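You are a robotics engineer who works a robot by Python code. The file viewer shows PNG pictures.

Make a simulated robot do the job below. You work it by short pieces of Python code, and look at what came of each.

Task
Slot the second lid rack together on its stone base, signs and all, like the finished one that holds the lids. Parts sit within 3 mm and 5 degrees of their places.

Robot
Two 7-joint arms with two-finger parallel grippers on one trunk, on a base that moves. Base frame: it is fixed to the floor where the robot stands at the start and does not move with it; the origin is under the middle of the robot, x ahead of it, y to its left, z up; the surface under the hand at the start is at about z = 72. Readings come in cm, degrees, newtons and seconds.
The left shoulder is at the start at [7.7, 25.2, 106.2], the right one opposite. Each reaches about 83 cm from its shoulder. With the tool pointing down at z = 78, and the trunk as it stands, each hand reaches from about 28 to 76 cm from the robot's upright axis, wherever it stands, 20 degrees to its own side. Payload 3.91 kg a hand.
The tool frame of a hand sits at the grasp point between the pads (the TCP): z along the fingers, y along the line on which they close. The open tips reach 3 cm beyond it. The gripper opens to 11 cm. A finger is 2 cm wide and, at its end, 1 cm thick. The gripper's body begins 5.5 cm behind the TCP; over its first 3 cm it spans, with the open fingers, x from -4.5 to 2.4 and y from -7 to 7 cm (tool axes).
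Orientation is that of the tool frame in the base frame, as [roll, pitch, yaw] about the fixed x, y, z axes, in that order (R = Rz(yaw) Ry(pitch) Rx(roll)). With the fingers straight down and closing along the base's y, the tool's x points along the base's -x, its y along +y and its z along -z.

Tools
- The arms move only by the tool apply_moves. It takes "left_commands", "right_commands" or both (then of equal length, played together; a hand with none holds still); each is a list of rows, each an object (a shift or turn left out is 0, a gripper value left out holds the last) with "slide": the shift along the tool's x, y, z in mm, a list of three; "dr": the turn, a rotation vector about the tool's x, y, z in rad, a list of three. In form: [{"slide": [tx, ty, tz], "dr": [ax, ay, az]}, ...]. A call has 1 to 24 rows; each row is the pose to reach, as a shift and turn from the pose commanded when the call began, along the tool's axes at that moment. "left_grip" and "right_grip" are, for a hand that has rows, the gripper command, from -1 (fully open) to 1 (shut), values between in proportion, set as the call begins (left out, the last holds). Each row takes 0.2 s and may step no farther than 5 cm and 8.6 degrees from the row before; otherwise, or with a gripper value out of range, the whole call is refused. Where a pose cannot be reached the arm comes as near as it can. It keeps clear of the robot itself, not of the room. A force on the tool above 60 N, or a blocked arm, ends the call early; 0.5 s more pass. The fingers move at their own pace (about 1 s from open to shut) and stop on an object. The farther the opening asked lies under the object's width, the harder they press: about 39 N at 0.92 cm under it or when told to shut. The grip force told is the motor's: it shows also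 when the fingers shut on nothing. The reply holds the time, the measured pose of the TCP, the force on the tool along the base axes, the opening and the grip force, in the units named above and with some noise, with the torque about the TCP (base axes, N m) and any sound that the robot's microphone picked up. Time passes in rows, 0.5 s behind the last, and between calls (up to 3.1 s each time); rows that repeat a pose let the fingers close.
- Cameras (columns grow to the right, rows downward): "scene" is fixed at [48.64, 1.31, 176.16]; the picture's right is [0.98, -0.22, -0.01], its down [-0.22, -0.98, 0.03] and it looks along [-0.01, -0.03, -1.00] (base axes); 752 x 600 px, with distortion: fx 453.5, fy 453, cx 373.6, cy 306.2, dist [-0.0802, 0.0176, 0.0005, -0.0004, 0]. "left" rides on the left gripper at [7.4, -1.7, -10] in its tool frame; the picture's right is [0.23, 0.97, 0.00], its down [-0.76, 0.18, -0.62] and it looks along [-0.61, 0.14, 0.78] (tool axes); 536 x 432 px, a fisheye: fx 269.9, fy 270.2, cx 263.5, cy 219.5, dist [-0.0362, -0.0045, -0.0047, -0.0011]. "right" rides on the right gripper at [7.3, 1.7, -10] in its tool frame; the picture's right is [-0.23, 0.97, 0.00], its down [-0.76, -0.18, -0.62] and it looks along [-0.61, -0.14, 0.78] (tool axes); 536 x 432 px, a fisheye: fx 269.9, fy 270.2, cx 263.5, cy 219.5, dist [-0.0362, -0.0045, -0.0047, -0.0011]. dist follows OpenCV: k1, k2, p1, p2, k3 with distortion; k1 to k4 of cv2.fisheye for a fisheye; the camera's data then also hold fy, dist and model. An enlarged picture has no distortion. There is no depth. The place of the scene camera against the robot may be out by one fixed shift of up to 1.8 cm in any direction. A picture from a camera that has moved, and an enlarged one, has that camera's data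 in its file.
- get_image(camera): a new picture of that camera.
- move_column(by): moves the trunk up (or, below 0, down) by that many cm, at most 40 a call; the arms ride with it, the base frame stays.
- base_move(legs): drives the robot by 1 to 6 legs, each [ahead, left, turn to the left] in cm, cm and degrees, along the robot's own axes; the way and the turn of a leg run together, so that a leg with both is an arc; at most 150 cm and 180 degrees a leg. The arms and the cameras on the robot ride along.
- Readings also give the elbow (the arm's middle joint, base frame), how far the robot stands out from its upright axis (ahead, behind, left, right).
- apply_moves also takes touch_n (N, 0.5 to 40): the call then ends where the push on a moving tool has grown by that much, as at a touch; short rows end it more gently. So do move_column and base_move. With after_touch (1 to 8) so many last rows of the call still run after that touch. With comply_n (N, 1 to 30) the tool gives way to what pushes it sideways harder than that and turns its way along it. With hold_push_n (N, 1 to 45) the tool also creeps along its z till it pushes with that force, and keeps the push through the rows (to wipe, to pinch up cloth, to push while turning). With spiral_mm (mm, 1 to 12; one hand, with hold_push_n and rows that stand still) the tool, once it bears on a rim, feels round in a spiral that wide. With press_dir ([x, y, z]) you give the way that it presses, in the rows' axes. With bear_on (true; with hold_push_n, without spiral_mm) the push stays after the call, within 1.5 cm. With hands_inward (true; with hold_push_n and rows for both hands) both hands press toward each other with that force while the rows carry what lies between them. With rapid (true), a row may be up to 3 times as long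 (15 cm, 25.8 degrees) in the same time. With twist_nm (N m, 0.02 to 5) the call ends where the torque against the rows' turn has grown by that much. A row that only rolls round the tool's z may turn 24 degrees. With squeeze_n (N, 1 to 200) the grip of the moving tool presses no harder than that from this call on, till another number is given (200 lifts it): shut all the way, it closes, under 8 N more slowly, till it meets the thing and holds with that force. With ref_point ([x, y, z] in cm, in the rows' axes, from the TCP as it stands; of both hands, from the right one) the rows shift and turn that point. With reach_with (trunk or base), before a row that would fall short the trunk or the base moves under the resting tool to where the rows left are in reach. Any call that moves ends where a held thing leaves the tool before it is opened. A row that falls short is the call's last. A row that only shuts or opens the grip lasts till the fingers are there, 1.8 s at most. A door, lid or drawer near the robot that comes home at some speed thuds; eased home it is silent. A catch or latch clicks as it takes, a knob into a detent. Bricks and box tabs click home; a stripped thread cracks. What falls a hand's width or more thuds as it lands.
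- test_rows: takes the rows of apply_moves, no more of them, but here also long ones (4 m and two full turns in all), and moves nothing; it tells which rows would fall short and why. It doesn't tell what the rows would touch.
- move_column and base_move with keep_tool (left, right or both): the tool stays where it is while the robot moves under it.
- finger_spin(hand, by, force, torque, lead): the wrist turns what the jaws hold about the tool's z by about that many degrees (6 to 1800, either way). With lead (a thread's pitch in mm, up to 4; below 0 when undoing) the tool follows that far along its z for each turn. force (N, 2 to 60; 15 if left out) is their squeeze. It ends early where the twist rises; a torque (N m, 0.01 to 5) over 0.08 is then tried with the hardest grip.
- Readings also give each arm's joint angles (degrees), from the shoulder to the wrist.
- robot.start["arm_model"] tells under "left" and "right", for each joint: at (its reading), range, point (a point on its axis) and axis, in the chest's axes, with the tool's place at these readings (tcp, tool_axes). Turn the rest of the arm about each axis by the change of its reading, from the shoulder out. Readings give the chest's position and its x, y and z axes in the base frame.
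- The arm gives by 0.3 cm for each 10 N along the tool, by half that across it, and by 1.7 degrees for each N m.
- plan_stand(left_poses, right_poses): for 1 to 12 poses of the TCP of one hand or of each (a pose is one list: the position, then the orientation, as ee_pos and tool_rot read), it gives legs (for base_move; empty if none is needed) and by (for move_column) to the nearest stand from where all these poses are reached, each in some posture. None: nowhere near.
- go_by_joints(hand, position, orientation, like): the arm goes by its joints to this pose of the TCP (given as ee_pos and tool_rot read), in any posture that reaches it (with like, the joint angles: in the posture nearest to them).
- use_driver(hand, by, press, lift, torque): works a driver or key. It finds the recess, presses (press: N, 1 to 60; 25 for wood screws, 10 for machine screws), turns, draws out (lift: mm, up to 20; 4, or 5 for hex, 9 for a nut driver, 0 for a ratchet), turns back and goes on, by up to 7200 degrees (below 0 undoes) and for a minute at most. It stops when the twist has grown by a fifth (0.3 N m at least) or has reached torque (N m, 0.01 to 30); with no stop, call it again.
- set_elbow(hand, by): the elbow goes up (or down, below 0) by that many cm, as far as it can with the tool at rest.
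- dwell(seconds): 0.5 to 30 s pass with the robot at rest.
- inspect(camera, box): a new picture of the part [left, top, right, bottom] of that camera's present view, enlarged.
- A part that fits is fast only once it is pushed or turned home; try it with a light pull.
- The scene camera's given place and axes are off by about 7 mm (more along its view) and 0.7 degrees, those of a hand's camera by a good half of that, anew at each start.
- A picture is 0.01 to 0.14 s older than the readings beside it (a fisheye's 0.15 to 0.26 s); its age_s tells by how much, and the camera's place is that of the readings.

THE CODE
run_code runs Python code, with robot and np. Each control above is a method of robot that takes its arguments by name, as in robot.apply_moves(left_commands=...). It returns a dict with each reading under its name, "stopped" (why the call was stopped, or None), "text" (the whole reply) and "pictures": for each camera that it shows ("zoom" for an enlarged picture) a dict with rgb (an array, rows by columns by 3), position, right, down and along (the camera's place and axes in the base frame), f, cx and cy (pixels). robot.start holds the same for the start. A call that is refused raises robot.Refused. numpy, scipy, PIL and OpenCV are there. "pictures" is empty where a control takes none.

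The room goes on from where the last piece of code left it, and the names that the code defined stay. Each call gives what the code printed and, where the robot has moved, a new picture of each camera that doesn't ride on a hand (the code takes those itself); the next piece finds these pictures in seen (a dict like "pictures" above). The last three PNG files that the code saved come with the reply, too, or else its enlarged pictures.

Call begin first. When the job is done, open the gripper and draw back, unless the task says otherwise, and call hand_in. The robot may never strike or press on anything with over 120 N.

Request:
begin()

```text
The code runs in /workdir/runs/start0.
time_s: 0.0
left_ee_pos: [39.74, 16.94, 103.24]
left_tool_rot: [180.0, 0.0, -180.0]
left_contact_force: [0.7, 0.7, 0.3]
left_moment: [-0.02, 0.01, 0.01]
left_gripper_width: 11.01
left_grasp_force: 0.1
left_joint angles: [123.7, 39.0, -60.4, 121.0, -72.1, 115.2, -93.6]
left_elbow: [35.34, 44.09, 108.35]
right_ee_pos: [39.29, -18.08, 99.5]
right_tool_rot: [-180.0, -0.1, 179.9]
right_contact_force: [0.4, 0.0, -0.5]
right_moment: [0.02, -0.01, 0.04]
right_gripper_width: 11.0
right_grasp_force: 0.0
right_joint angles: [116.0, 41.3, -58.1, 125.6, 103.0, -115.2, 85.9]
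right_elbow: [34.14, -45.39, 104.71]
trunk travel left (down, up): [-32.5, 18.9]
robot x, y, heading: [-0.12, -0.04, -0.1]
stands out: [44.9, 31.1, 51.6, 52.8]
chest position: [6.05, 0.13, 107.29]
chest axes: [[0.8457, 0.0, -0.5337], [0.0, 1.0, 0.0], [0.5337, 0.0, 0.8457]]
at 0 s; pictures: scene
```

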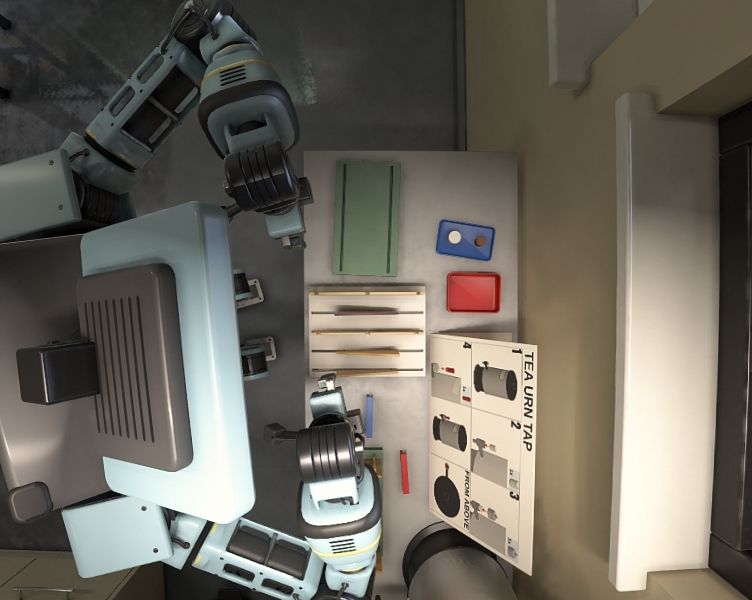

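```python
from PIL import Image
import cv2
def sv(p,name): Image.fromarray(p['rgb']).save(name)
print(robot.start.keys())
print(robot.start['arm_model'])
r=robot.inspect(camera='scene',box=[290,140,530,400]); sv(r['pictures']['zoom'],'z1.png'); print(r['text'])
for c in ['left','right']:
    r=robot.get_image(camera=c); p=r['pictures'][c]; sv(p,c+'.png'); print({k:v for k,v in p.items() if k!='rgb'})
```

```text
dict_keys(['stopped', 'text', 'time_s', 'left_ee_pos', 'left_tool_rot', 'left_contact_force', 'left_moment', 'left_gripper_width', 'left_grasp_force', 'left_joint angles', 'left_elbow', 'right_ee_pos', 'right_tool_rot', 'right_contact_force', 'right_moment', 'right_gripper_width', 'right_grasp_force', 'right_joint angles', 'right_elbow', 'trunk travel left (down, up)', 'robot x, y, heading', 'stands out', 'chest position', 'chest axes', 'pictures', 'arm_model'])
{'left': {'at': [123.68, 38.98, -60.38, 120.99, -72.1, 115.16, -93.64], 'range': [[-66.0, 170.0], [-23.0, 147.0], [-147.0, 147.0], [2.0, 144.0], [-164.0, 164.0], [-115.0, 115.0], [-172.0, 172.0]], 'point': [[2.0, 18.2, 0.0], [2.0, 25.2, 0.0], [8.46, 31.48, 4.3], [24.07, 44.11, 16.49], [24.27, 35.8, 22.54], [20.55, 16.93, 30.7], [23.49, 16.93, 26.05]], 'axis': [[0.0, -1.0, 0.0], [-0.5545, 0.0, 0.8322], [-0.6469, -0.6291, -0.4311], [0.7408, -0.3842, -0.5511], [0.1779, 0.9032, -0.3905], [0.8441, 0.064, 0.5324], [-0.5335, 0.0, 0.8458]], 'slides': [False, False, False, False, False, False, False], 'tcp': [30.69, 16.93, 14.63], 'tool_axes': [[-0.8458, -0.0005, -0.5335], [-0.0004, 1.0, -0.0003], [0.5335, 0.0, -0.8458]]}, 'right': {'at': [116.04, 41.31, -58.12, 125.56, 103.02, -115.17, 85.91], 'range': [[-66.0, 170.0], [-23.0, 147.0], [-147.0, 147.0], [2.0, 144.0], [-164.0, 164.0], [-115.0, 115.0], [-172.0, 172.0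]], 'point': [[2.0, -18.2, 0.0], [2.0, -25.2, 0.0], [8.74, -31.79, 3.29], [25.27, -45.26, 13.14], [25.71, -36.88, 19.08], [22.13, -18.02, 27.32], [25.07, -18.02, 22.67]], 'axis': [[0.0, -1.0, 0.0], [0.439, 0.0, -0.8985], [0.6749, -0.6602, 0.3298], [-0.6861, -0.3967, 0.6099], [-0.1713, 0.9028, 0.3945], [0.8435, -0.0725, 0.5322], [0.5336, -0.0002, -0.8457]], 'slides': [False, False, False, False, False, False, False], 'tcp': [32.27, -18.03, 11.25], 'tool_axes': [[-0.8457, 0.0012, -0.5336], [0.0011, 1.0, 0.0005], [0.5336, -0.0002, -0.8457]]}}
2.26 times; it has an f, cx and cy of its own
{'position': array([ 32.5 ,  15.14, 113.31]), 'right': array([-2.263e-01,  9.740e-01,  8.000e-04]), 'down': array([0.7622, 0.1766, 0.6228]), 'along': array([ 0.6064,  0.1415, -0.7825]), 'f': 269.9, 'cx': 263.5, 'cy': 219.5, 'fy': 270.2, 'dist': array([-0.0362, -0.0045, -0.0047, -0.0011]), 'model': 'fisheye', 'age_s': 0.155}
{'position': array([ 32.06, -16.28, 109.69]), 'right': array([ 2.285e-01,  9.736e-01, -4.000e-04]), 'down': array([ 0.7608, -0.1783,  0.6239]), 'along': array([ 0.6074, -0.1429, -0.7814]), 'f': 269.9, 'cx': 263.5, 'cy': 219.5, 'fy': 270.2, 'dist': array([-0.0362, -0.0045, -0.0047, -0.0011]), 'model': 'fisheye', 'age_s': 0.23}
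at 0 s; pictures: z1.png, left.png, right.png
```

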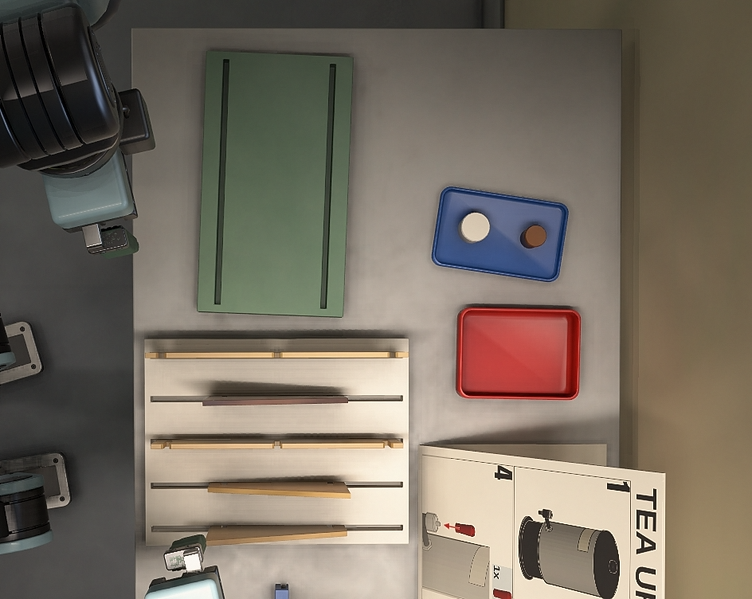

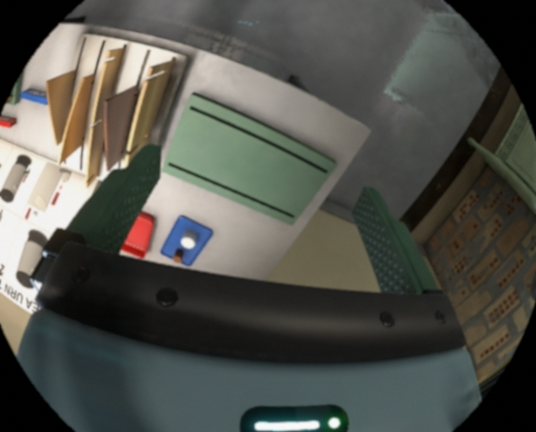

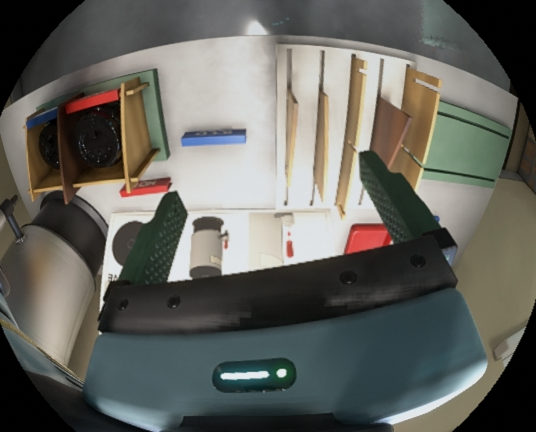

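```python
r=robot.inspect(camera='right',box=[10,50,190,220]); sv(r['pictures']['zoom'],'z1.png'); print(r['text']); print({k:v for k,v in r['pictures']['zoom'].items() if k!='rgb'}, r['pictures']['zoom']['rgb'].shape)
r=robot.inspect(camera='right',box=[260,30,470,230]); sv(r['pictures']['zoom'],'z2.png')
r=robot.inspect(camera='left',box=[20,20,200,200]); sv(r['pictures']['zoom'],'z3.png')
```

```text
0.92 times; it has an f, cx and cy of its own
{'position': array([ 32.06, -16.28, 109.69]), 'right': array([ 2.285e-01,  9.736e-01, -4.000e-04]), 'down': array([ 0.7608, -0.1783,  0.6239]), 'along': array([ 0.6074, -0.1429, -0.7814]), 'f': 249.6, 'cx': 535.1, 'cy': 535.1, 'age_s': 0.23} (536, 536, 3)
at 0 s; pictures: z1.png, z2.png, z3.png
```

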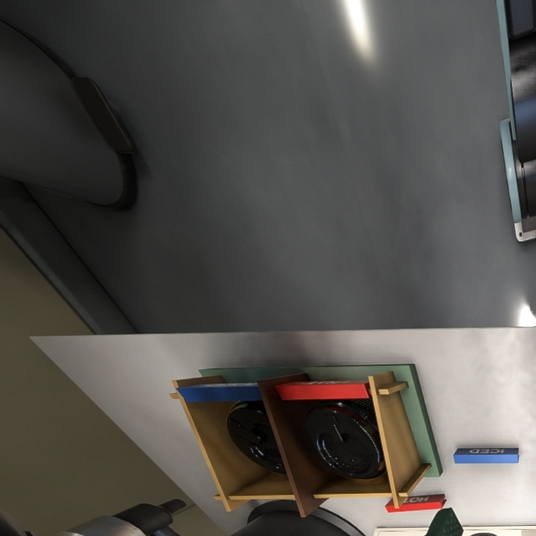

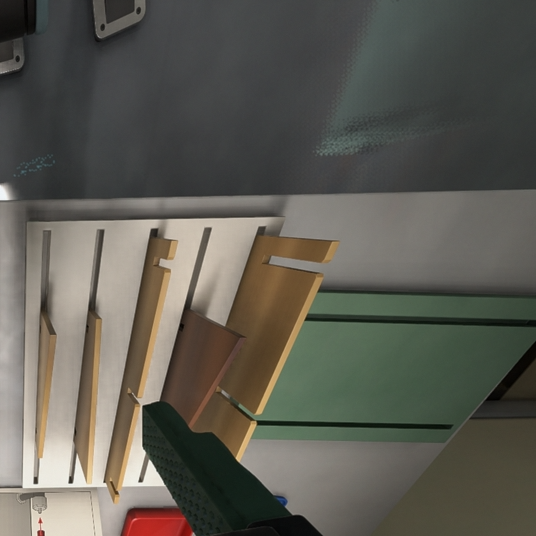

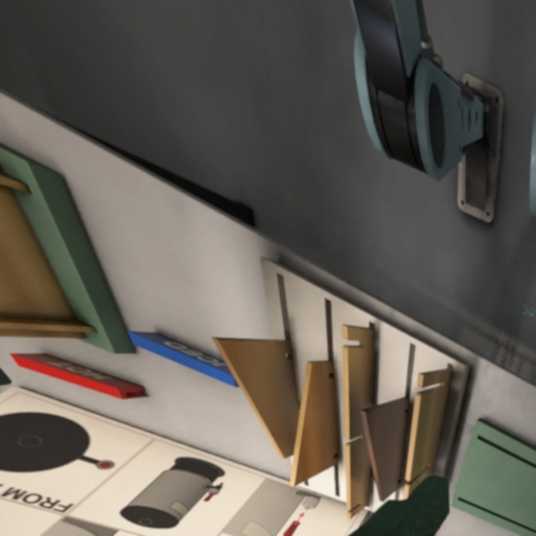

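```python
from scipy.spatial.transform import Rotation as Rot
import pickle, time
np.set_printoptions(precision=2, suppress=True, linewidth=160)
def Rm(rpy): return Rot.from_euler('xyz',rpy,degrees=True).as_matrix()
def rpy(R): return Rot.from_matrix(R).as_euler('xyz',degrees=True)
def ray(p,uv):
    uv=np.array(uv,float).reshape(-1,1,2)
    K=np.array([[p['f'],0,p['cx']],[0,p.get('fy',p['f']),p['cy']],[0,0,1]],float)
    if 'dist' in p and p.get('model')=='fisheye':
        n=cv2.fisheye.undistortPoints(uv,K,np.array(p['dist'],float))
    elif 'dist' in p:
        n=cv2.undistortPoints(uv,K,np.array(p['dist'],float))
    else:
        n=(uv-[p['cx'],p['cy']])/[K[0,0],K[1,1]]
    n=n.reshape(-1,2)
    d=n[:,:1]*np.array(p['right'])+n[:,1:]*np.array(p['down'])+np.array(p['along'])
    return d/np.linalg.norm(d,axis=1,keepdims=True)
def onz(p,uv,z):
    d=ray(p,uv); o=np.array(p['position'])
    return o+d*((z-o[2])/d[:,2:3])
def proj(p,X):
    X=np.array(X,float).reshape(-1,3)-np.array(p['position'])
    c=np.stack([X@np.array(p['right']),X@np.array(p['down']),X@np.array(p['along'])],1)
    K=np.array([[p['f'],0,p['cx']],[0,p.get('fy',p['f']),p['cy']],[0,0,1]],float)
    if 'dist' in p and p.get('model')=='fisheye':
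        return cv2.fisheye.projectPoints(c.reshape(-1,1,3),np.zeros(3),np.zeros(3),K,np.array(p['dist'],float))[0].reshape(-1,2)
    elif 'dist' in p:
        return cv2.projectPoints(c.reshape(-1,1,3),np.zeros(3),np.zeros(3),K,np.array(p['dist'],float))[0].reshape(-1,2)
    return c[:,:2]/c[:,2:]*[K[0,0],K[1,1]]+[p['cx'],p['cy']]
S=robot.start['pictures']['scene']; print({k:v for k,v in S.items() if k!='rgb'})
print('base',onz(S,[(336,161),(401,163),(397,277),(333,274)],74))
print('stand',onz(S,[(309,286),(425,286),(425,377),(309,377)],73))
print('signs',onz(S,[(369,395),(369,437),(403,451),(406,493)],73))
print('table',onz(S,[(304,151),(517,152),(304,400)],72))
print('poster',onz(S,[(431,335),(431,510),(512,332)],72))
print('rack',onz(S,[(382,449)],74))
print(robot.start['text'])
```

```text
{'position': array([ 48.64,   1.31, 176.16]), 'right': array([ 0.98, -0.22, -0.01]), 'down': array([-0.22, -0.98,  0.03]), 'along': array([-0.01, -0.03, -1.  ]), 'f': 453.5, 'cx': 373.6, 'cy': 306.2, 'fy': 453.0, 'dist': array([-0.08,  0.02,  0.  , -0.  ,  0.  ]), 'model': 'radial', 'age_s': 0.021}
base [[46.28 32.25 74.  ]
 [60.45 28.57 74.  ]
 [53.93  3.69 74.  ]
 [40.02  7.51 74.  ]]
stand [[ 33.99   6.11  73.  ]
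 [ 59.76   0.32  73.  ]
 [ 55.27 -20.05  73.  ]
 [ 29.3  -14.25  73.  ]]
signs [[ 41.83 -21.3   73.  ]
 [ 39.67 -30.91  73.  ]
 [ 46.62 -35.88  73.  ]
 [ 45.15 -45.9   73.  ]]
table [[ 39.55  36.8   72.  ]
 [ 87.49  25.93  72.  ]
 [ 26.74 -19.41  72.  ]]
poster [[ 58.78 -11.02  72.  ]
 [ 50.   -51.78  72.  ]
 [ 77.3  -14.49  72.  ]]
rack [[ 42.05 -34.    74.  ]]
time_s: 0.0
left_ee_pos: [39.74, 16.94, 103.24]
left_tool_rot: [180.0, 0.0, -180.0]
left_contact_force: [0.7, 0.7, 0.3]
left_moment: [-0.02, 0.01, 0.01]
left_gripper_width: 11.01
left_grasp_force: 0.1
left_joint angles: [123.7, 39.0, -60.4, 121.0, -72.1, 115.2, -93.6]
left_elbow: [35.34, 44.09, 108.35]
right_ee_pos: [39.29, -18.08, 99.5]
right_tool_rot: [-180.0, -0.1, 179.9]
right_contact_force: [0.4, 0.0, -0.5]
right_moment: [0.02, -0.01, 0.04]
right_gripper_width: 11.0
right_grasp_force: 0.0
right_joint angles: [116.0, 41.3, -58.1, 125.6, 103.0, -115.2, 85.9]
right_elbow: [34.14, -45.39, 104.71]
trunk travel left (down, up): [-32.5, 18.9]
robot x, y, heading: [-0.12, -0.04, -0.1]
stands out: [44.9, 31.1, 51.6, 52.8]
chest position: [6.05, 0.13, 107.29]
chest axes: [[0.8457, 0.0, -0.5337], [0.0, 1.0, 0.0], [0.5337, 0.0, 0.8457]]
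at 0 s; pictures: none, as the robot has not moved
```

```python
ST={'r':robot.start}
def upd(r):
    if 'right_ee_pos' in r: ST['r']=r
    return r
def pose(h):
    r=ST['r']; return np.array(r[h+'_ee_pos'],float), Rm(r[h+'_tool_rot'])
def mkrows(p0,R0,way,step=4.0,ang=7.0):
    rows=[]; pa,Ra=p0,R0
    for pb,Rb in way:
        pb=np.array(pb,float)
        rv=Rot.from_matrix(Ra.T@Rb).as_rotvec()
        n=max(1,int(np.ceil(max(np.linalg.norm(pb-pa)/step,np.degrees(np.linalg.norm(rv))/ang))))
        for i in range(1,n+1):
            p=pa+(pb-pa)*i/n; R=Ra@Rot.from_rotvec(rv*i/n).as_matrix()
            rows.append({'slide':[float(x) for x in R0.T@(p-p0)*10],'dr':[float(x) for x in Rot.from_matrix(R0.T@R).as_rotvec()]})
        pa,Ra=pb,Rb
    return rows
def brief(r,h):
    print(h,'t',r.get('time_s'),'pos',r[h+'_ee_pos'],'rot',r[h+'_tool_rot'],'F',r[h+'_contact_force'],'M',r[h+'_moment'],'w',r[h+'_gripper_width'],'g',r[h+'_grasp_force'],'stop:',r['stopped'])
def test(h,way):
    p0,R0=pose(h)
    rows=[{'slide':[float(x) for x in R0.T@(np.array(p)-p0)*10],'dr':[float(x) for x in Rot.from_matrix(R0.T@R).as_rotvec()]} for p,R in way]
    r=robot.test_rows(**{h+'_commands':rows}); print(r['text']); return r
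def Rdown(yaw): return Rm([180,0,180+yaw])
TH=-12.7
r=robot.get_image(camera='right'); print(r.keys()); print(r['text'])
test('right',[([28,-40,102],Rdown(TH))])
```

```text
dict_keys(['stopped', 'text', 'taken', 'pictures'])
taken
every row is in reach
at 0 s; pictures: scene
```

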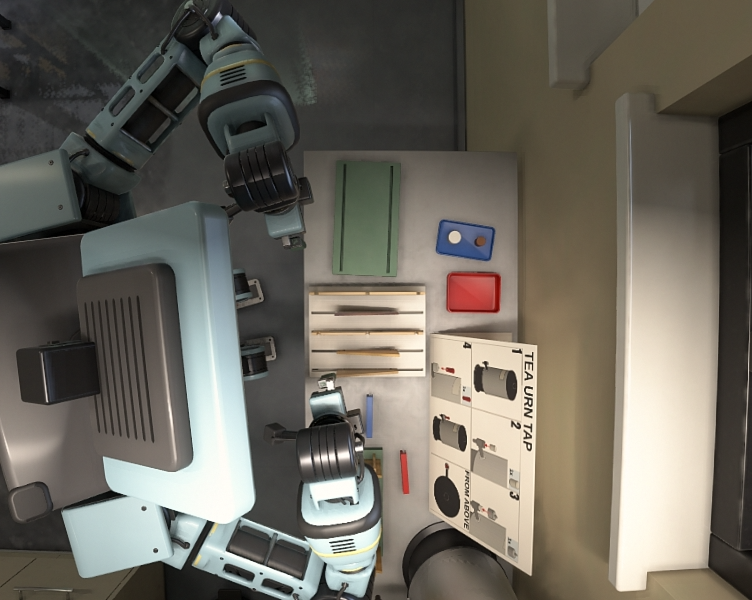

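```python
def go(h,way,step=4.0,ang=7.0,grip=None,hold=0,quiet=False,**kw):
    if isinstance(way,tuple): way=[way]
    while True:
        p0,R0=pose(h)
        rows=mkrows(p0,R0,way,step,ang)
        if len(rows)+hold<=24: break
        # too long: do first part
        sub=rows[:22]
        a={h+'_commands':sub}
        if grip is not None: a[h+'_grip']=grip
        r=upd(robot.apply_moves(**a,**kw))
        if r['stopped']: brief(r,h); return r
        # drop waypoints already passed
        cnt=0; 
        while len(way)>1 and len(mkrows(p0,R0,way[:1],step,ang))+cnt<=22:
            cnt+=len(mkrows(p0,R0,way[:1],step,ang)); p0,R0=np.array(way[0][0],float),way[0][1]; way=way[1:]
    rows=rows+[rows[-1]]*hold
    a={h+'_commands':rows}
    if grip is not None: a[h+'_grip']=grip
    r=upd(robot.apply_moves(**a,**kw))
    if not quiet or r['stopped']: brief(r,h)
    return r
PICS={}
def shot(h,name,box=None):
    if box is None: p=robot.get_image(camera=h)['pictures'][h]
    else: p=robot.inspect(camera=h,box=[int(x) for x in box])['pictures']['zoom']
    p=dict(p); p['cam']=h
    if h!='scene': p['tcp']=pose(h)
    PICS[name]=p; sv(p,name+'.png'); return p
r=go('right',([27,-41,101],Rdown(TH)),hold=2); print(r['text'])
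p=shot('right','a1')
```

```text
right t 2.2 pos [26.85, -40.94, 101.03] rot [-179.8, 0.2, 167.5] F [-0.1, 0.6, -0.2] M [0.0, 0.02, 0.02] w 11.0 g 0.0 stop: None
time_s: 2.2
left_ee_pos: [39.72, 16.94, 103.25]
left_tool_rot: [180.0, 0.0, -180.0]
left_contact_force: [0.1, 0.3, -0.2]
left_mean force: [0.04, -0.09, -0.05]
left_moment: [0.0, 0.02, 0.01]
left_gripper_width: 11.01
left_grasp_force: 0.1
left_joint angles: [123.7, 39.0, -60.4, 121.0, -72.1, 115.2, -93.6]
left_elbow: [35.34, 44.09, 108.35]
right_ee_pos: [26.85, -40.94, 101.03]
right_tool_rot: [-179.8, 0.2, 167.5]
right_contact_force: [-0.1, 0.6, -0.2]
right_mean force: [-0.29, -0.58, -0.35]
right_moment: [0.0, 0.02, 0.02]
right_gripper_width: 11.0
right_grasp_force: 0.0
right_joint angles: [110.9, 101.1, -47.4, 138.6, 115.8, -108.4, 55.3]
right_elbow: [4.18, -58.2, 109.18]
right joints allow a turn about the tool's z of: [140.0, -230.0]
trunk travel left (down, up): [-32.5, 18.9]
robot x, y, heading: [-0.12, -0.04, -0.1]
stands out: [44.9, 31.2, 51.6, 65.6]
chest position: [6.03, 0.12, 107.29]
chest axes: [[0.8458, 0.0, -0.5335], [0.0, 1.0, 0.0001], [0.5335, -0.0001, 0.8458]]
at 2 s; pictures: scene, a1.png
```

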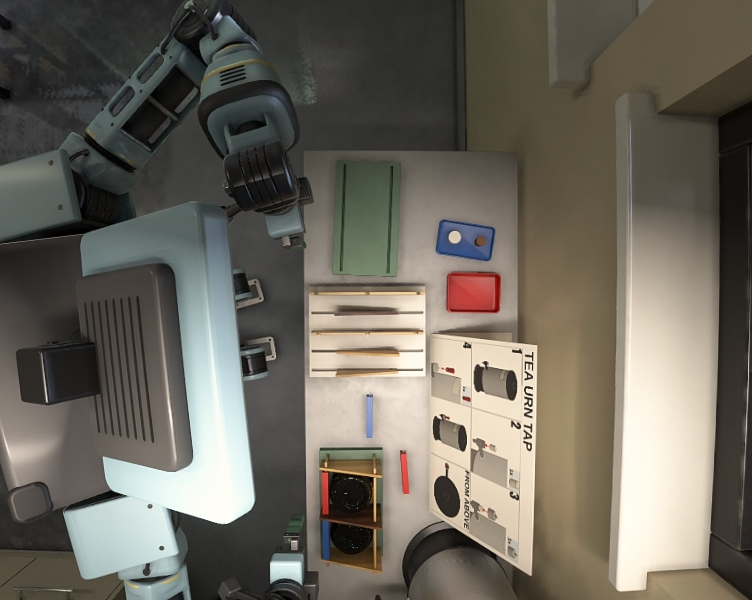

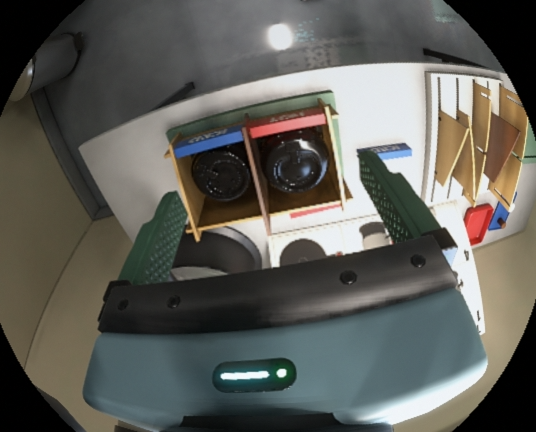

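```python
p=shot('scene','s_model',[290,435,420,585])
p=shot('scene','s_stand',[300,275,435,385])
p=shot('right','a1z',[150,75,370,255])
```

```text
at 2 s; pictures: s_model.png, s_stand.png, a1z.png
```

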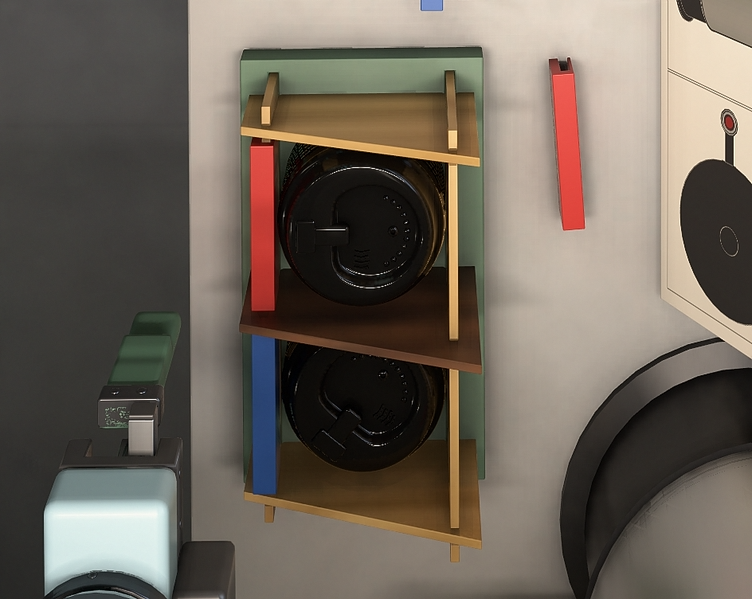

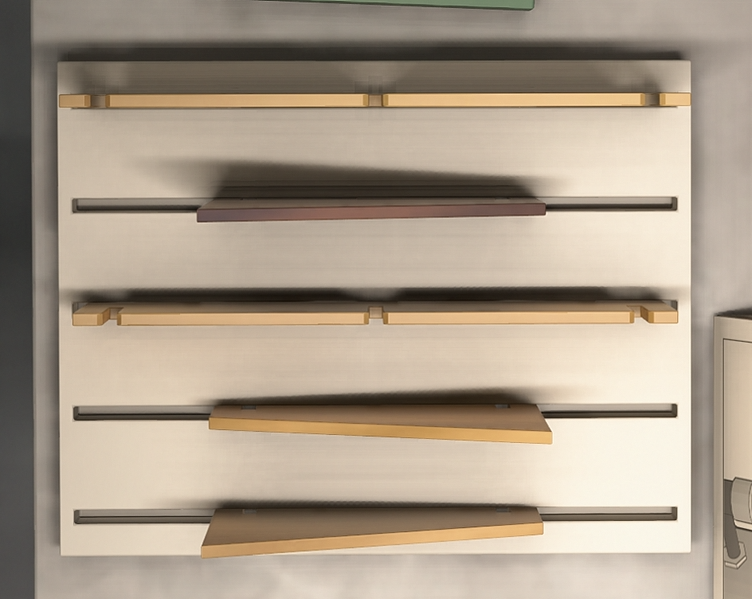

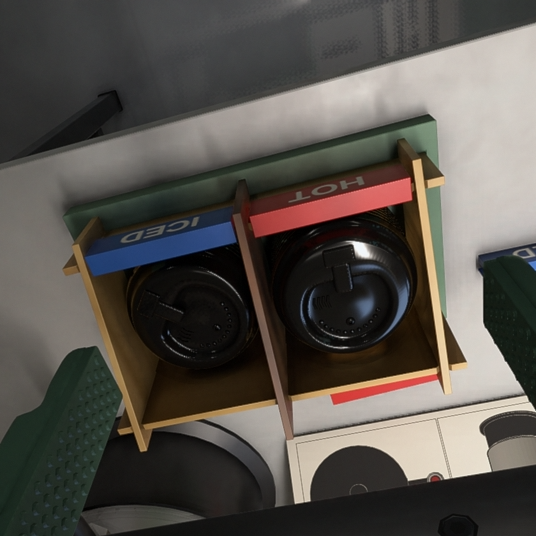

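```python
def P6(p,yaw): return [float(x) for x in p]+[float(x) for x in rpy(Rdown(yaw))]
poses=[P6([44,-7,80],TH),P6([44,-7,96],TH),P6([50,18,80],TH+90),P6([50,18,98],TH+90),P6([52,28,82],TH),P6([52,28,98],TH),P6([52,28,82],TH+180),P6([46,-41,75],TH+90),P6([41,-26,75],TH+90),P6([50,18,80],TH-90)]
r=robot.plan_stand(right_poses=poses); print(r['text'])
def mosaic(h,name,box,n=(3,3),f=800,save=True):
    l,t,rr,b=box; tiles=[]
    xs=np.linspace(l,rr,n[0]+1); ys=np.linspace(t,b,n[1]+1)
    for j in range(n[1]):
        for i in range(n[0]):
            bx=[int(max(0,xs[i]-2)),int(max(0,ys[j]-2)),int(xs[i+1]+2),int(ys[j+1]+2)]
            tiles.append(robot.inspect(camera=h,box=bx)['pictures']['zoom'])
    ext=np.array([[(-0.5-q['cx'])/q['f'],(-0.5-q['cy'])/q['f'],(q['rgb'].shape[1]-0.5-q['cx'])/q['f'],(q['rgb'].shape[0]-0.5-q['cy'])/q['f']] for q in tiles])
    x0,y0=np.maximum(ext[:,:2].min(0),-1.3); x1,y1=np.minimum(ext[:,2:].max(0),1.3)
    W,H=int((x1-x0)*f),int((y1-y0)*f); cx,cy=round(-x0*f),round(-y0*f)
    out=np.zeros((H,W,3),np.uint8); U,V=np.meshgrid(np.arange(W),np.arange(H))
    for q in sorted(tiles,key=lambda q:q['f']):
        mx=((U-cx)/f*q['f']+q['cx']).astype(np.float32); my=((V-cy)/f*q['f']+q['cy']).astype(np.float32)
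        ok=(mx>=1)&(my>=1)&(mx<=q['rgb'].shape[1]-2)&(my<=q['rgb'].shape[0]-2)
        src=q['rgb']
        if q['f']>1.4*f: src=cv2.GaussianBlur(src,(0,0),0.35*q['f']/f)
        w=cv2.remap(src,mx,my,cv2.INTER_CUBIC); out[ok]=w[ok]
    q=tiles[len(tiles)//2]
    p={k:np.mean([np.array(t_[k]) for t_ in tiles],0) for k in ['position','right','down','along']}
    p.update(rgb=out,f=f,cx=cx,cy=cy,cam=h,tf=[t_['f'] for t_ in tiles])
    if h!='scene': p['tcp']=pose(h)
    PICS[name]=p
    if save: sv(p,name+'.png')
    return p
t=time.time(); p=mosaic('right','m1',[130,50,400,260],n=(3,3)); print(time.time()-t,p['rgb'].shape,p['tf'])
```

```text
legs: [[7.5, 22.5, 0.0]]
by: 0.0
10.419921159744263 (895, 1109, 3) [1031.2, 1278.6, 1015.2, 1227.8, 1440.0, 1213.6, 1320.5, 1508.3, 1307.3]
at 2 s; pictures: scene, m1.png
```

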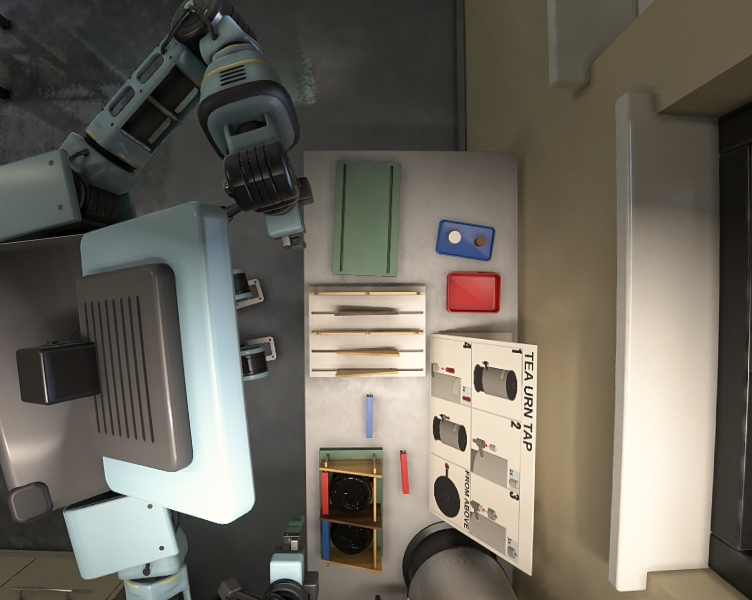

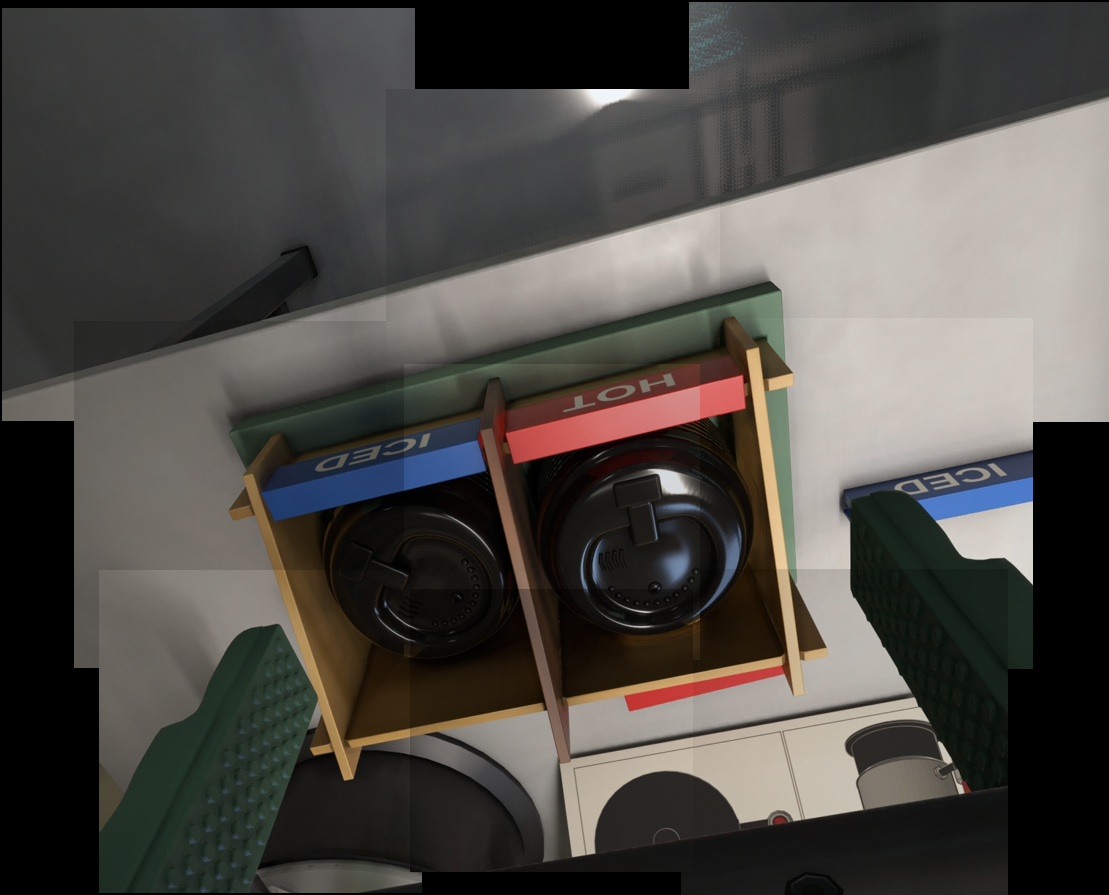

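```python
def Rt(yaw,tilt=0,roll=0):
    # tool down, camera on the side opposite to heading 'yaw'; tilt>0 swings the fingers forward
    return Rot.from_euler('z',yaw,degrees=True).as_matrix()@Rot.from_euler('y',-tilt,degrees=True).as_matrix()@Rot.from_euler('x',roll,degrees=True).as_matrix()@Rdown(0)
print(Rt(0,20))
test('right',[([22,-43,91],Rt(TH,20)),([27,-41,101],Rt(TH)),([37,-33,98],Rt(TH-80,0))])
```

```text
[[-0.94  0.    0.34]
 [ 0.    1.    0.  ]
 [-0.34  0.   -0.94]]
right hand would fall short: row 1, 2 (row 1: joint 4 at its end (1 is at the shoulder); short by 8.6 cm and 15.0 degrees; another posture of the arm reaches the last pose; with reach_with the robot looks for a place from which the rows are in reach)
at 2 s; pictures: scene
```

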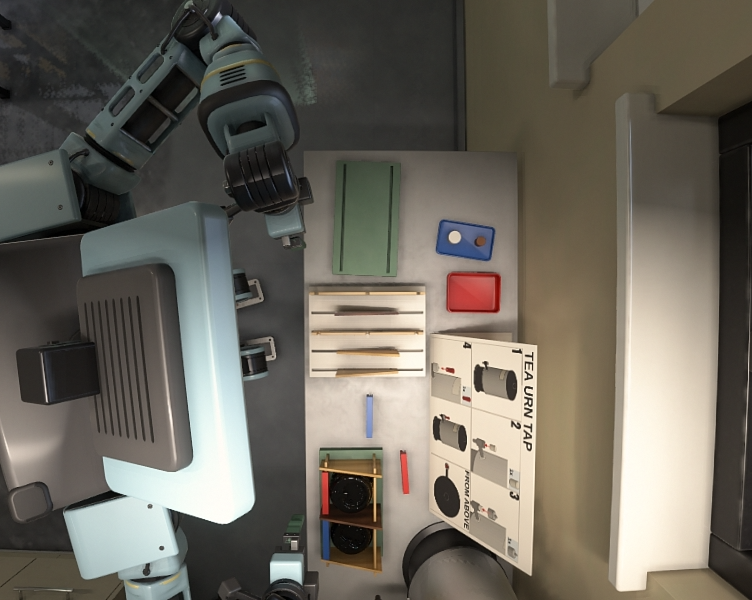

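```python
test('right',[([23,-45,89],Rt(TH,0))])
test('right',[([24,-45,89],Rt(TH,5))])
test('right',[([37,-33,98],Rt(TH-80,0))])
test('right',[([37,-30,90],Rt(TH-80,0))])
```

```text
right hand would fall short: row 1 (row 1: joint 4 at its end (1 is at the shoulder); short by 3.4 cm and 0.0 degrees; the last pose is in reach with the trunk moved by -5.0 cm; with reach_with the robot looks for a place from which the rows are in reach)
right hand would fall short: row 1 (row 1: joint 4 at its end (1 is at the shoulder); short by 5.5 cm and 3.0 degrees; the last pose is in reach with the trunk moved by -10.0 cm; with reach_with the robot looks for a place from which the rows are in reach)
every row is in reach
every row is in reach
at 2 s; pictures: scene
```

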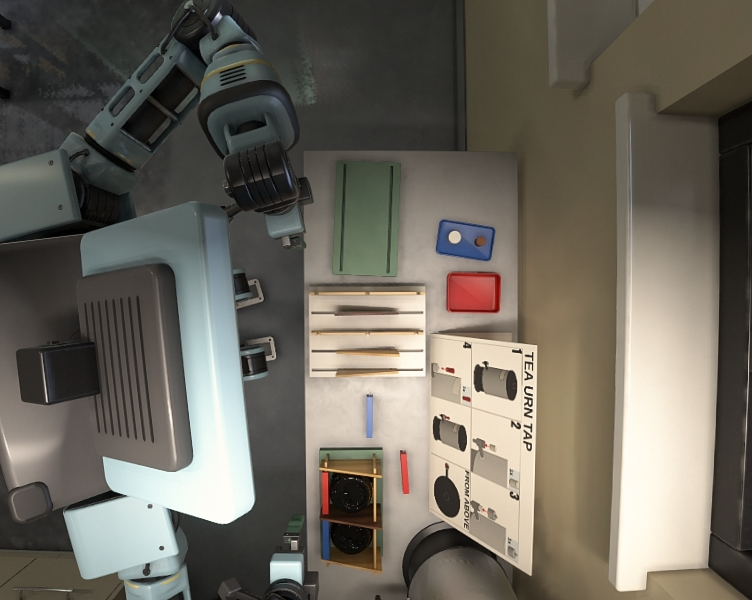

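```python
r=go('right',[([34,-35,100],Rt(TH-40)),([37,-31,96],Rt(TH-80))],hold=3); print(r['right_joint angles'],r['right_elbow'])
p=mosaic('right','m2',[130,40,400,260],n=(3,3))
```

```text
right t 5.3 pos [37.06, -30.98, 96.03] rot [179.9, -0.1, 87.1] F [-0.2, 0.4, 0.3] M [0.01, 0.03, 0.0] w 11.0 g 0.1 stop: None
[107.9, 69.6, -55.4, 132.8, 101.0, -108.7, 156.4] [21.35, -55.44, 104.43]
at 5 s; pictures: scene, m2.png
```

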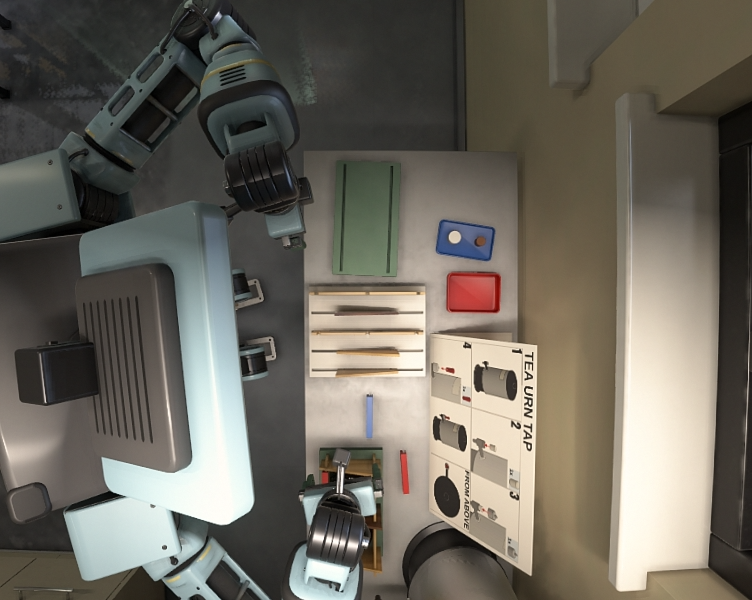

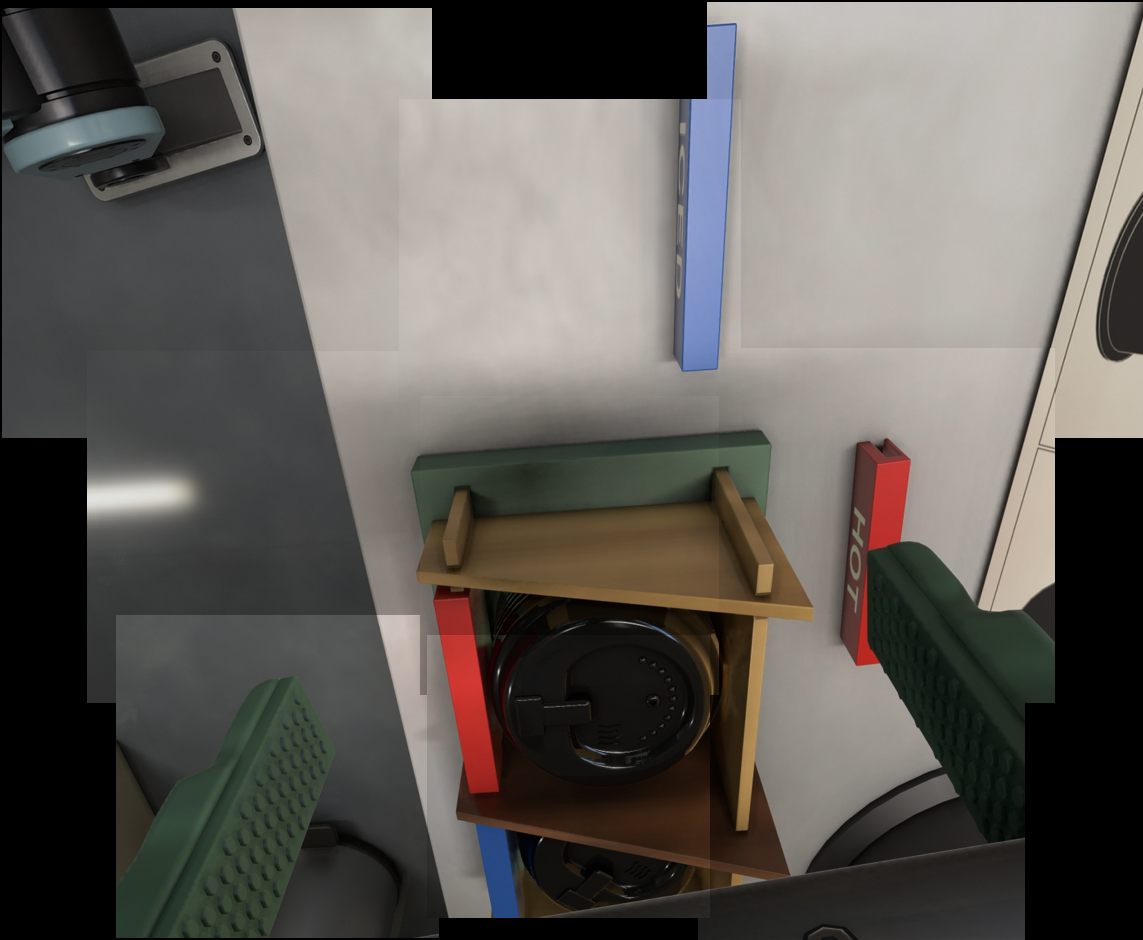

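```python
r=go('right',[([39,-27,102],Rt(TH))],hold=1)
r=upd(robot.base_move(legs=[[3,22,0]])); print(r['text'])
```

```text
right t 8.5 pos [39.35, -27.23, 102.17] rot [179.9, -0.1, 167.3] F [0.2, -0.5, 0.9] M [0.0, 0.03, 0.02] w 11.0 g 0.1 stop: None
time_s: 11.3
left_ee_pos: [42.82, 38.98, 103.27]
left_tool_rot: [180.0, 0.0, -180.0]
left_contact_force: [0.5, -0.6, -0.3]
left_moment: [0.0, 0.02, 0.0]
left_gripper_width: 11.01
left_grasp_force: 0.0
left_joint angles: [120.1, 39.2, -60.3, 121.9, -74.5, 114.8, -94.0]
left_elbow: [37.9, 66.39, 108.6]
right_ee_pos: [42.13, -4.96, 102.05]
right_tool_rot: [179.9, -0.2, 167.3]
right_contact_force: [-0.4, -0.6, -0.4]
right_moment: [-0.03, -0.02, 0.03]
right_gripper_width: 11.0
right_grasp_force: 0.1
right_joint angles: [127.1, 61.0, -70.2, 126.0, 107.8, -108.0, 81.0]
right_elbow: [28.87, -30.9, 110.37]
trunk travel left (down, up): [-34.1, 17.3]
robot x, y, heading: [2.99, 22.0, 0.2]
stands out: [44.9, 30.8, 51.8, 60.0]
chest position: [8.71, 22.07, 108.81]
chest axes: [[0.8545, 0.0, -0.5194], [-0.0002, 1.0, -0.0002], [0.5194, 0.0003, 0.8545]]
at 11 s; pictures: scene
```

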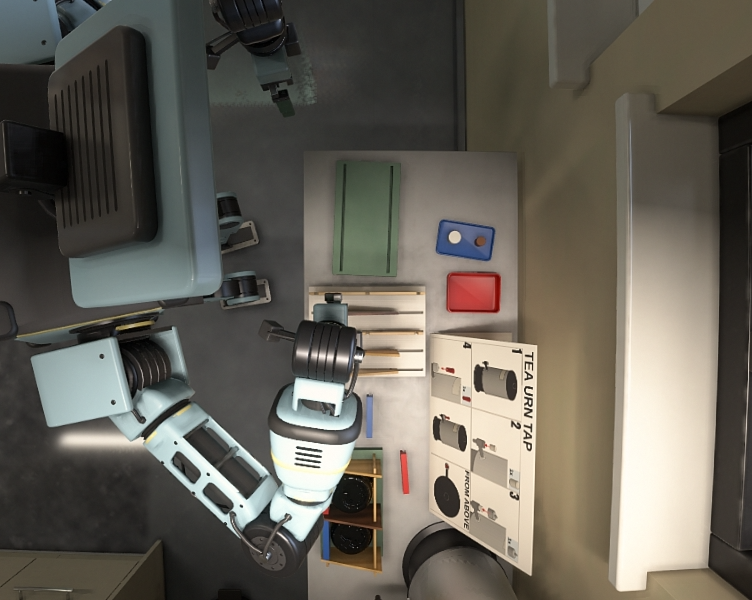

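```python
O=np.array([48.64,1.31,0]); th=np.radians(TH); U=np.array([np.cos(th),np.sin(th),0]); V=np.array([-np.sin(th),np.cos(th),0]); Z=np.array([0,0,1.])
RT=np.stack([U,V,Z],1)
def T(u,v,z): return O+u*U+v*V+z*Z
def toT(X): return (np.array(X)-O)@RT
def RY(y,tilt=0,roll=0): return Rt(TH+y,tilt,roll)
def settle(s=0.5): return upd(robot.dwell(seconds=s))
views=[('c1',T(-9,-6,100),RY(0)),('c2',T(-7,16,94),RY(0)),('c3',T(-2,20,94),RY(-80)),('c4',T(-2,2,98),RY(-80,-15)),('c5',T(-5,6,99),RY(20,-20,10)),('c6',T(-2,8,97),RY(90)),('c7',T(-2,-14,98),RY(90,10)),('c8',T(2,14,96),RY(180)),('c9',T(-1,-3,99),RY(170,-10,-10))]
way=[]
for n,p,R in views: way.append((p,R))
test('right',way[:5]);
settle()
p=mosaic('right','c1',[120,30,420,260],n=(3,3))
```

```text
every row is in reach
at 12 s; pictures: scene, c1.png
```

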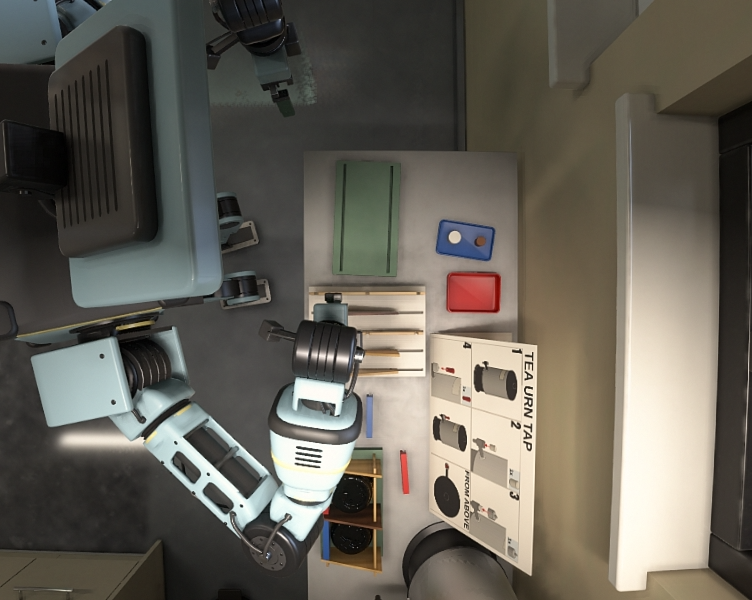

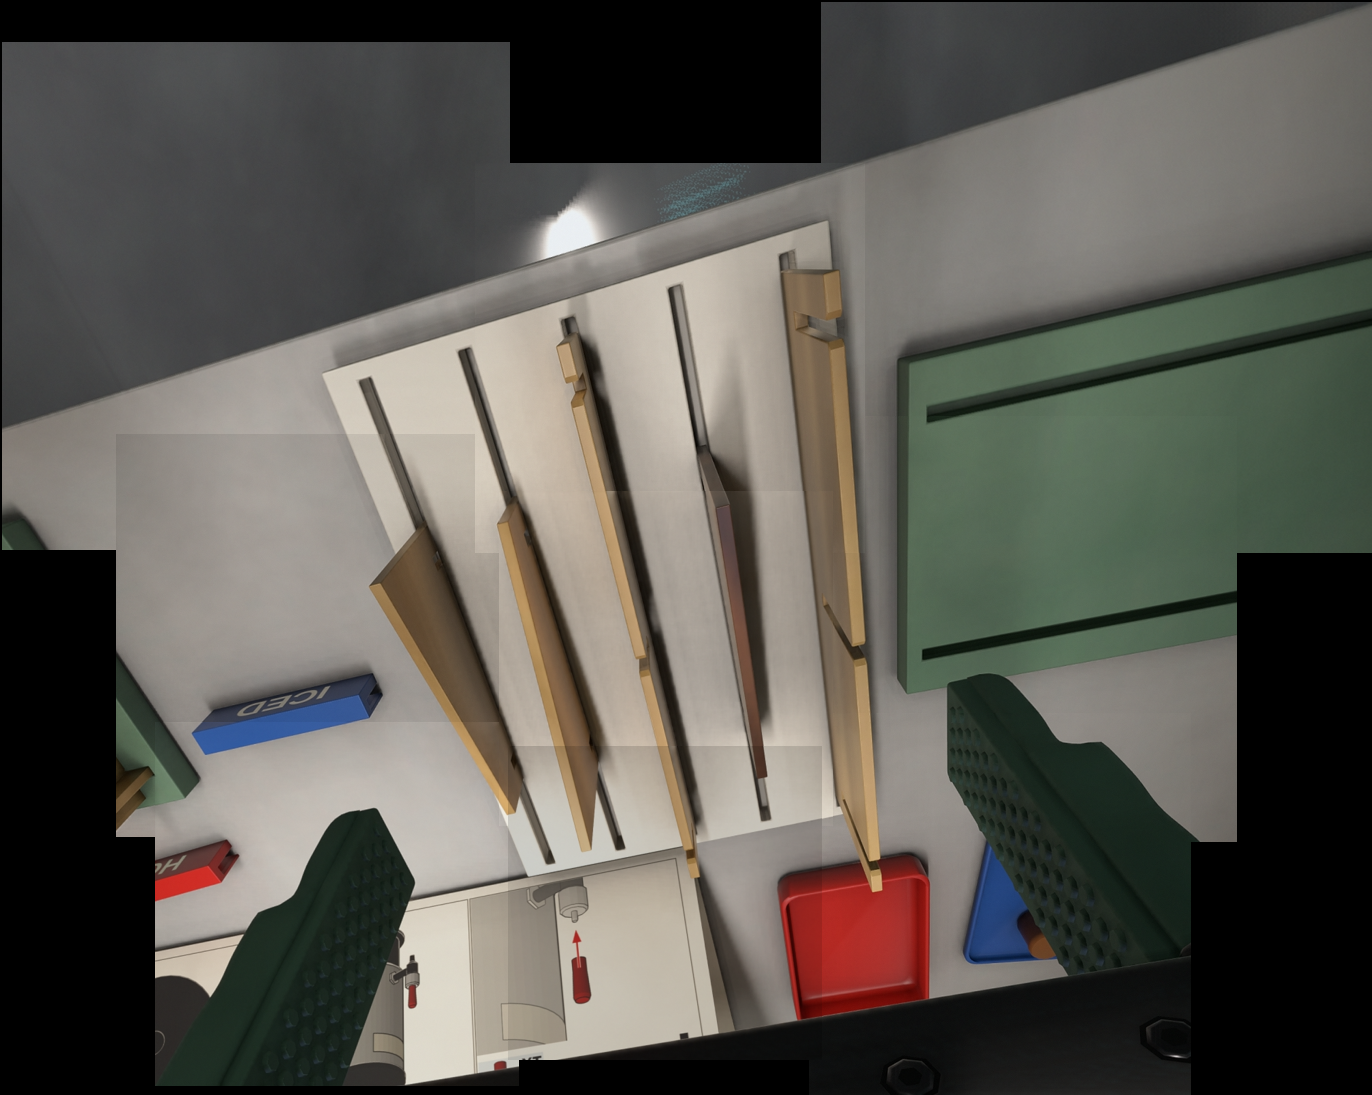

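```python
for n,p,R in views[1:4]:
    r=go('right',(p,R),hold=2); r=settle(); print(r['right_joint angles'],r['right_elbow'],r['chest position'])
    mosaic('right',n,[120,30,420,260],n=(3,3))
```

```text
right t 13.8 pos [45.37, 18.36, 93.96] rot [179.9, -0.2, 167.3] F [-0.2, 0.0, 0.2] M [0.01, 0.02, 0.01] w 11.0 g 0.1 stop: None
[120.7, 20.6, -80.8, 110.7, 93.0, -98.4, 103.0] [42.92, -12.07, 108.35] [8.71, 22.13, 109.16]
right t 17.5 pos [51.06, 21.33, 94.01] rot [179.8, 0.0, 87.4] F [0.8, 0.4, 0.6] M [-0.01, 0.0, 0.04] w 11.0 g 0.0 stop: None
[139.6, 13.5, -102.5, 95.6, 106.7, -80.6, 171.3] [41.98, -7.79, 117.17] [8.86, 22.03, 108.64]
right t 19.6 pos [47.19, 3.78, 98.02] rot [-179.7, -14.9, 87.2] F [0.4, -0.4, 0.2] M [0.02, 0.0, 0.03] w 11.0 g 0.0 stop: None
[140.9, 53.1, -97.7, 119.4, 110.0, -77.6, 157.9] [31.64, -28.03, 114.84] [8.89, 22.03, 108.88]
at 20 s; pictures: scene, c2.png, c3.png, c4.png
```

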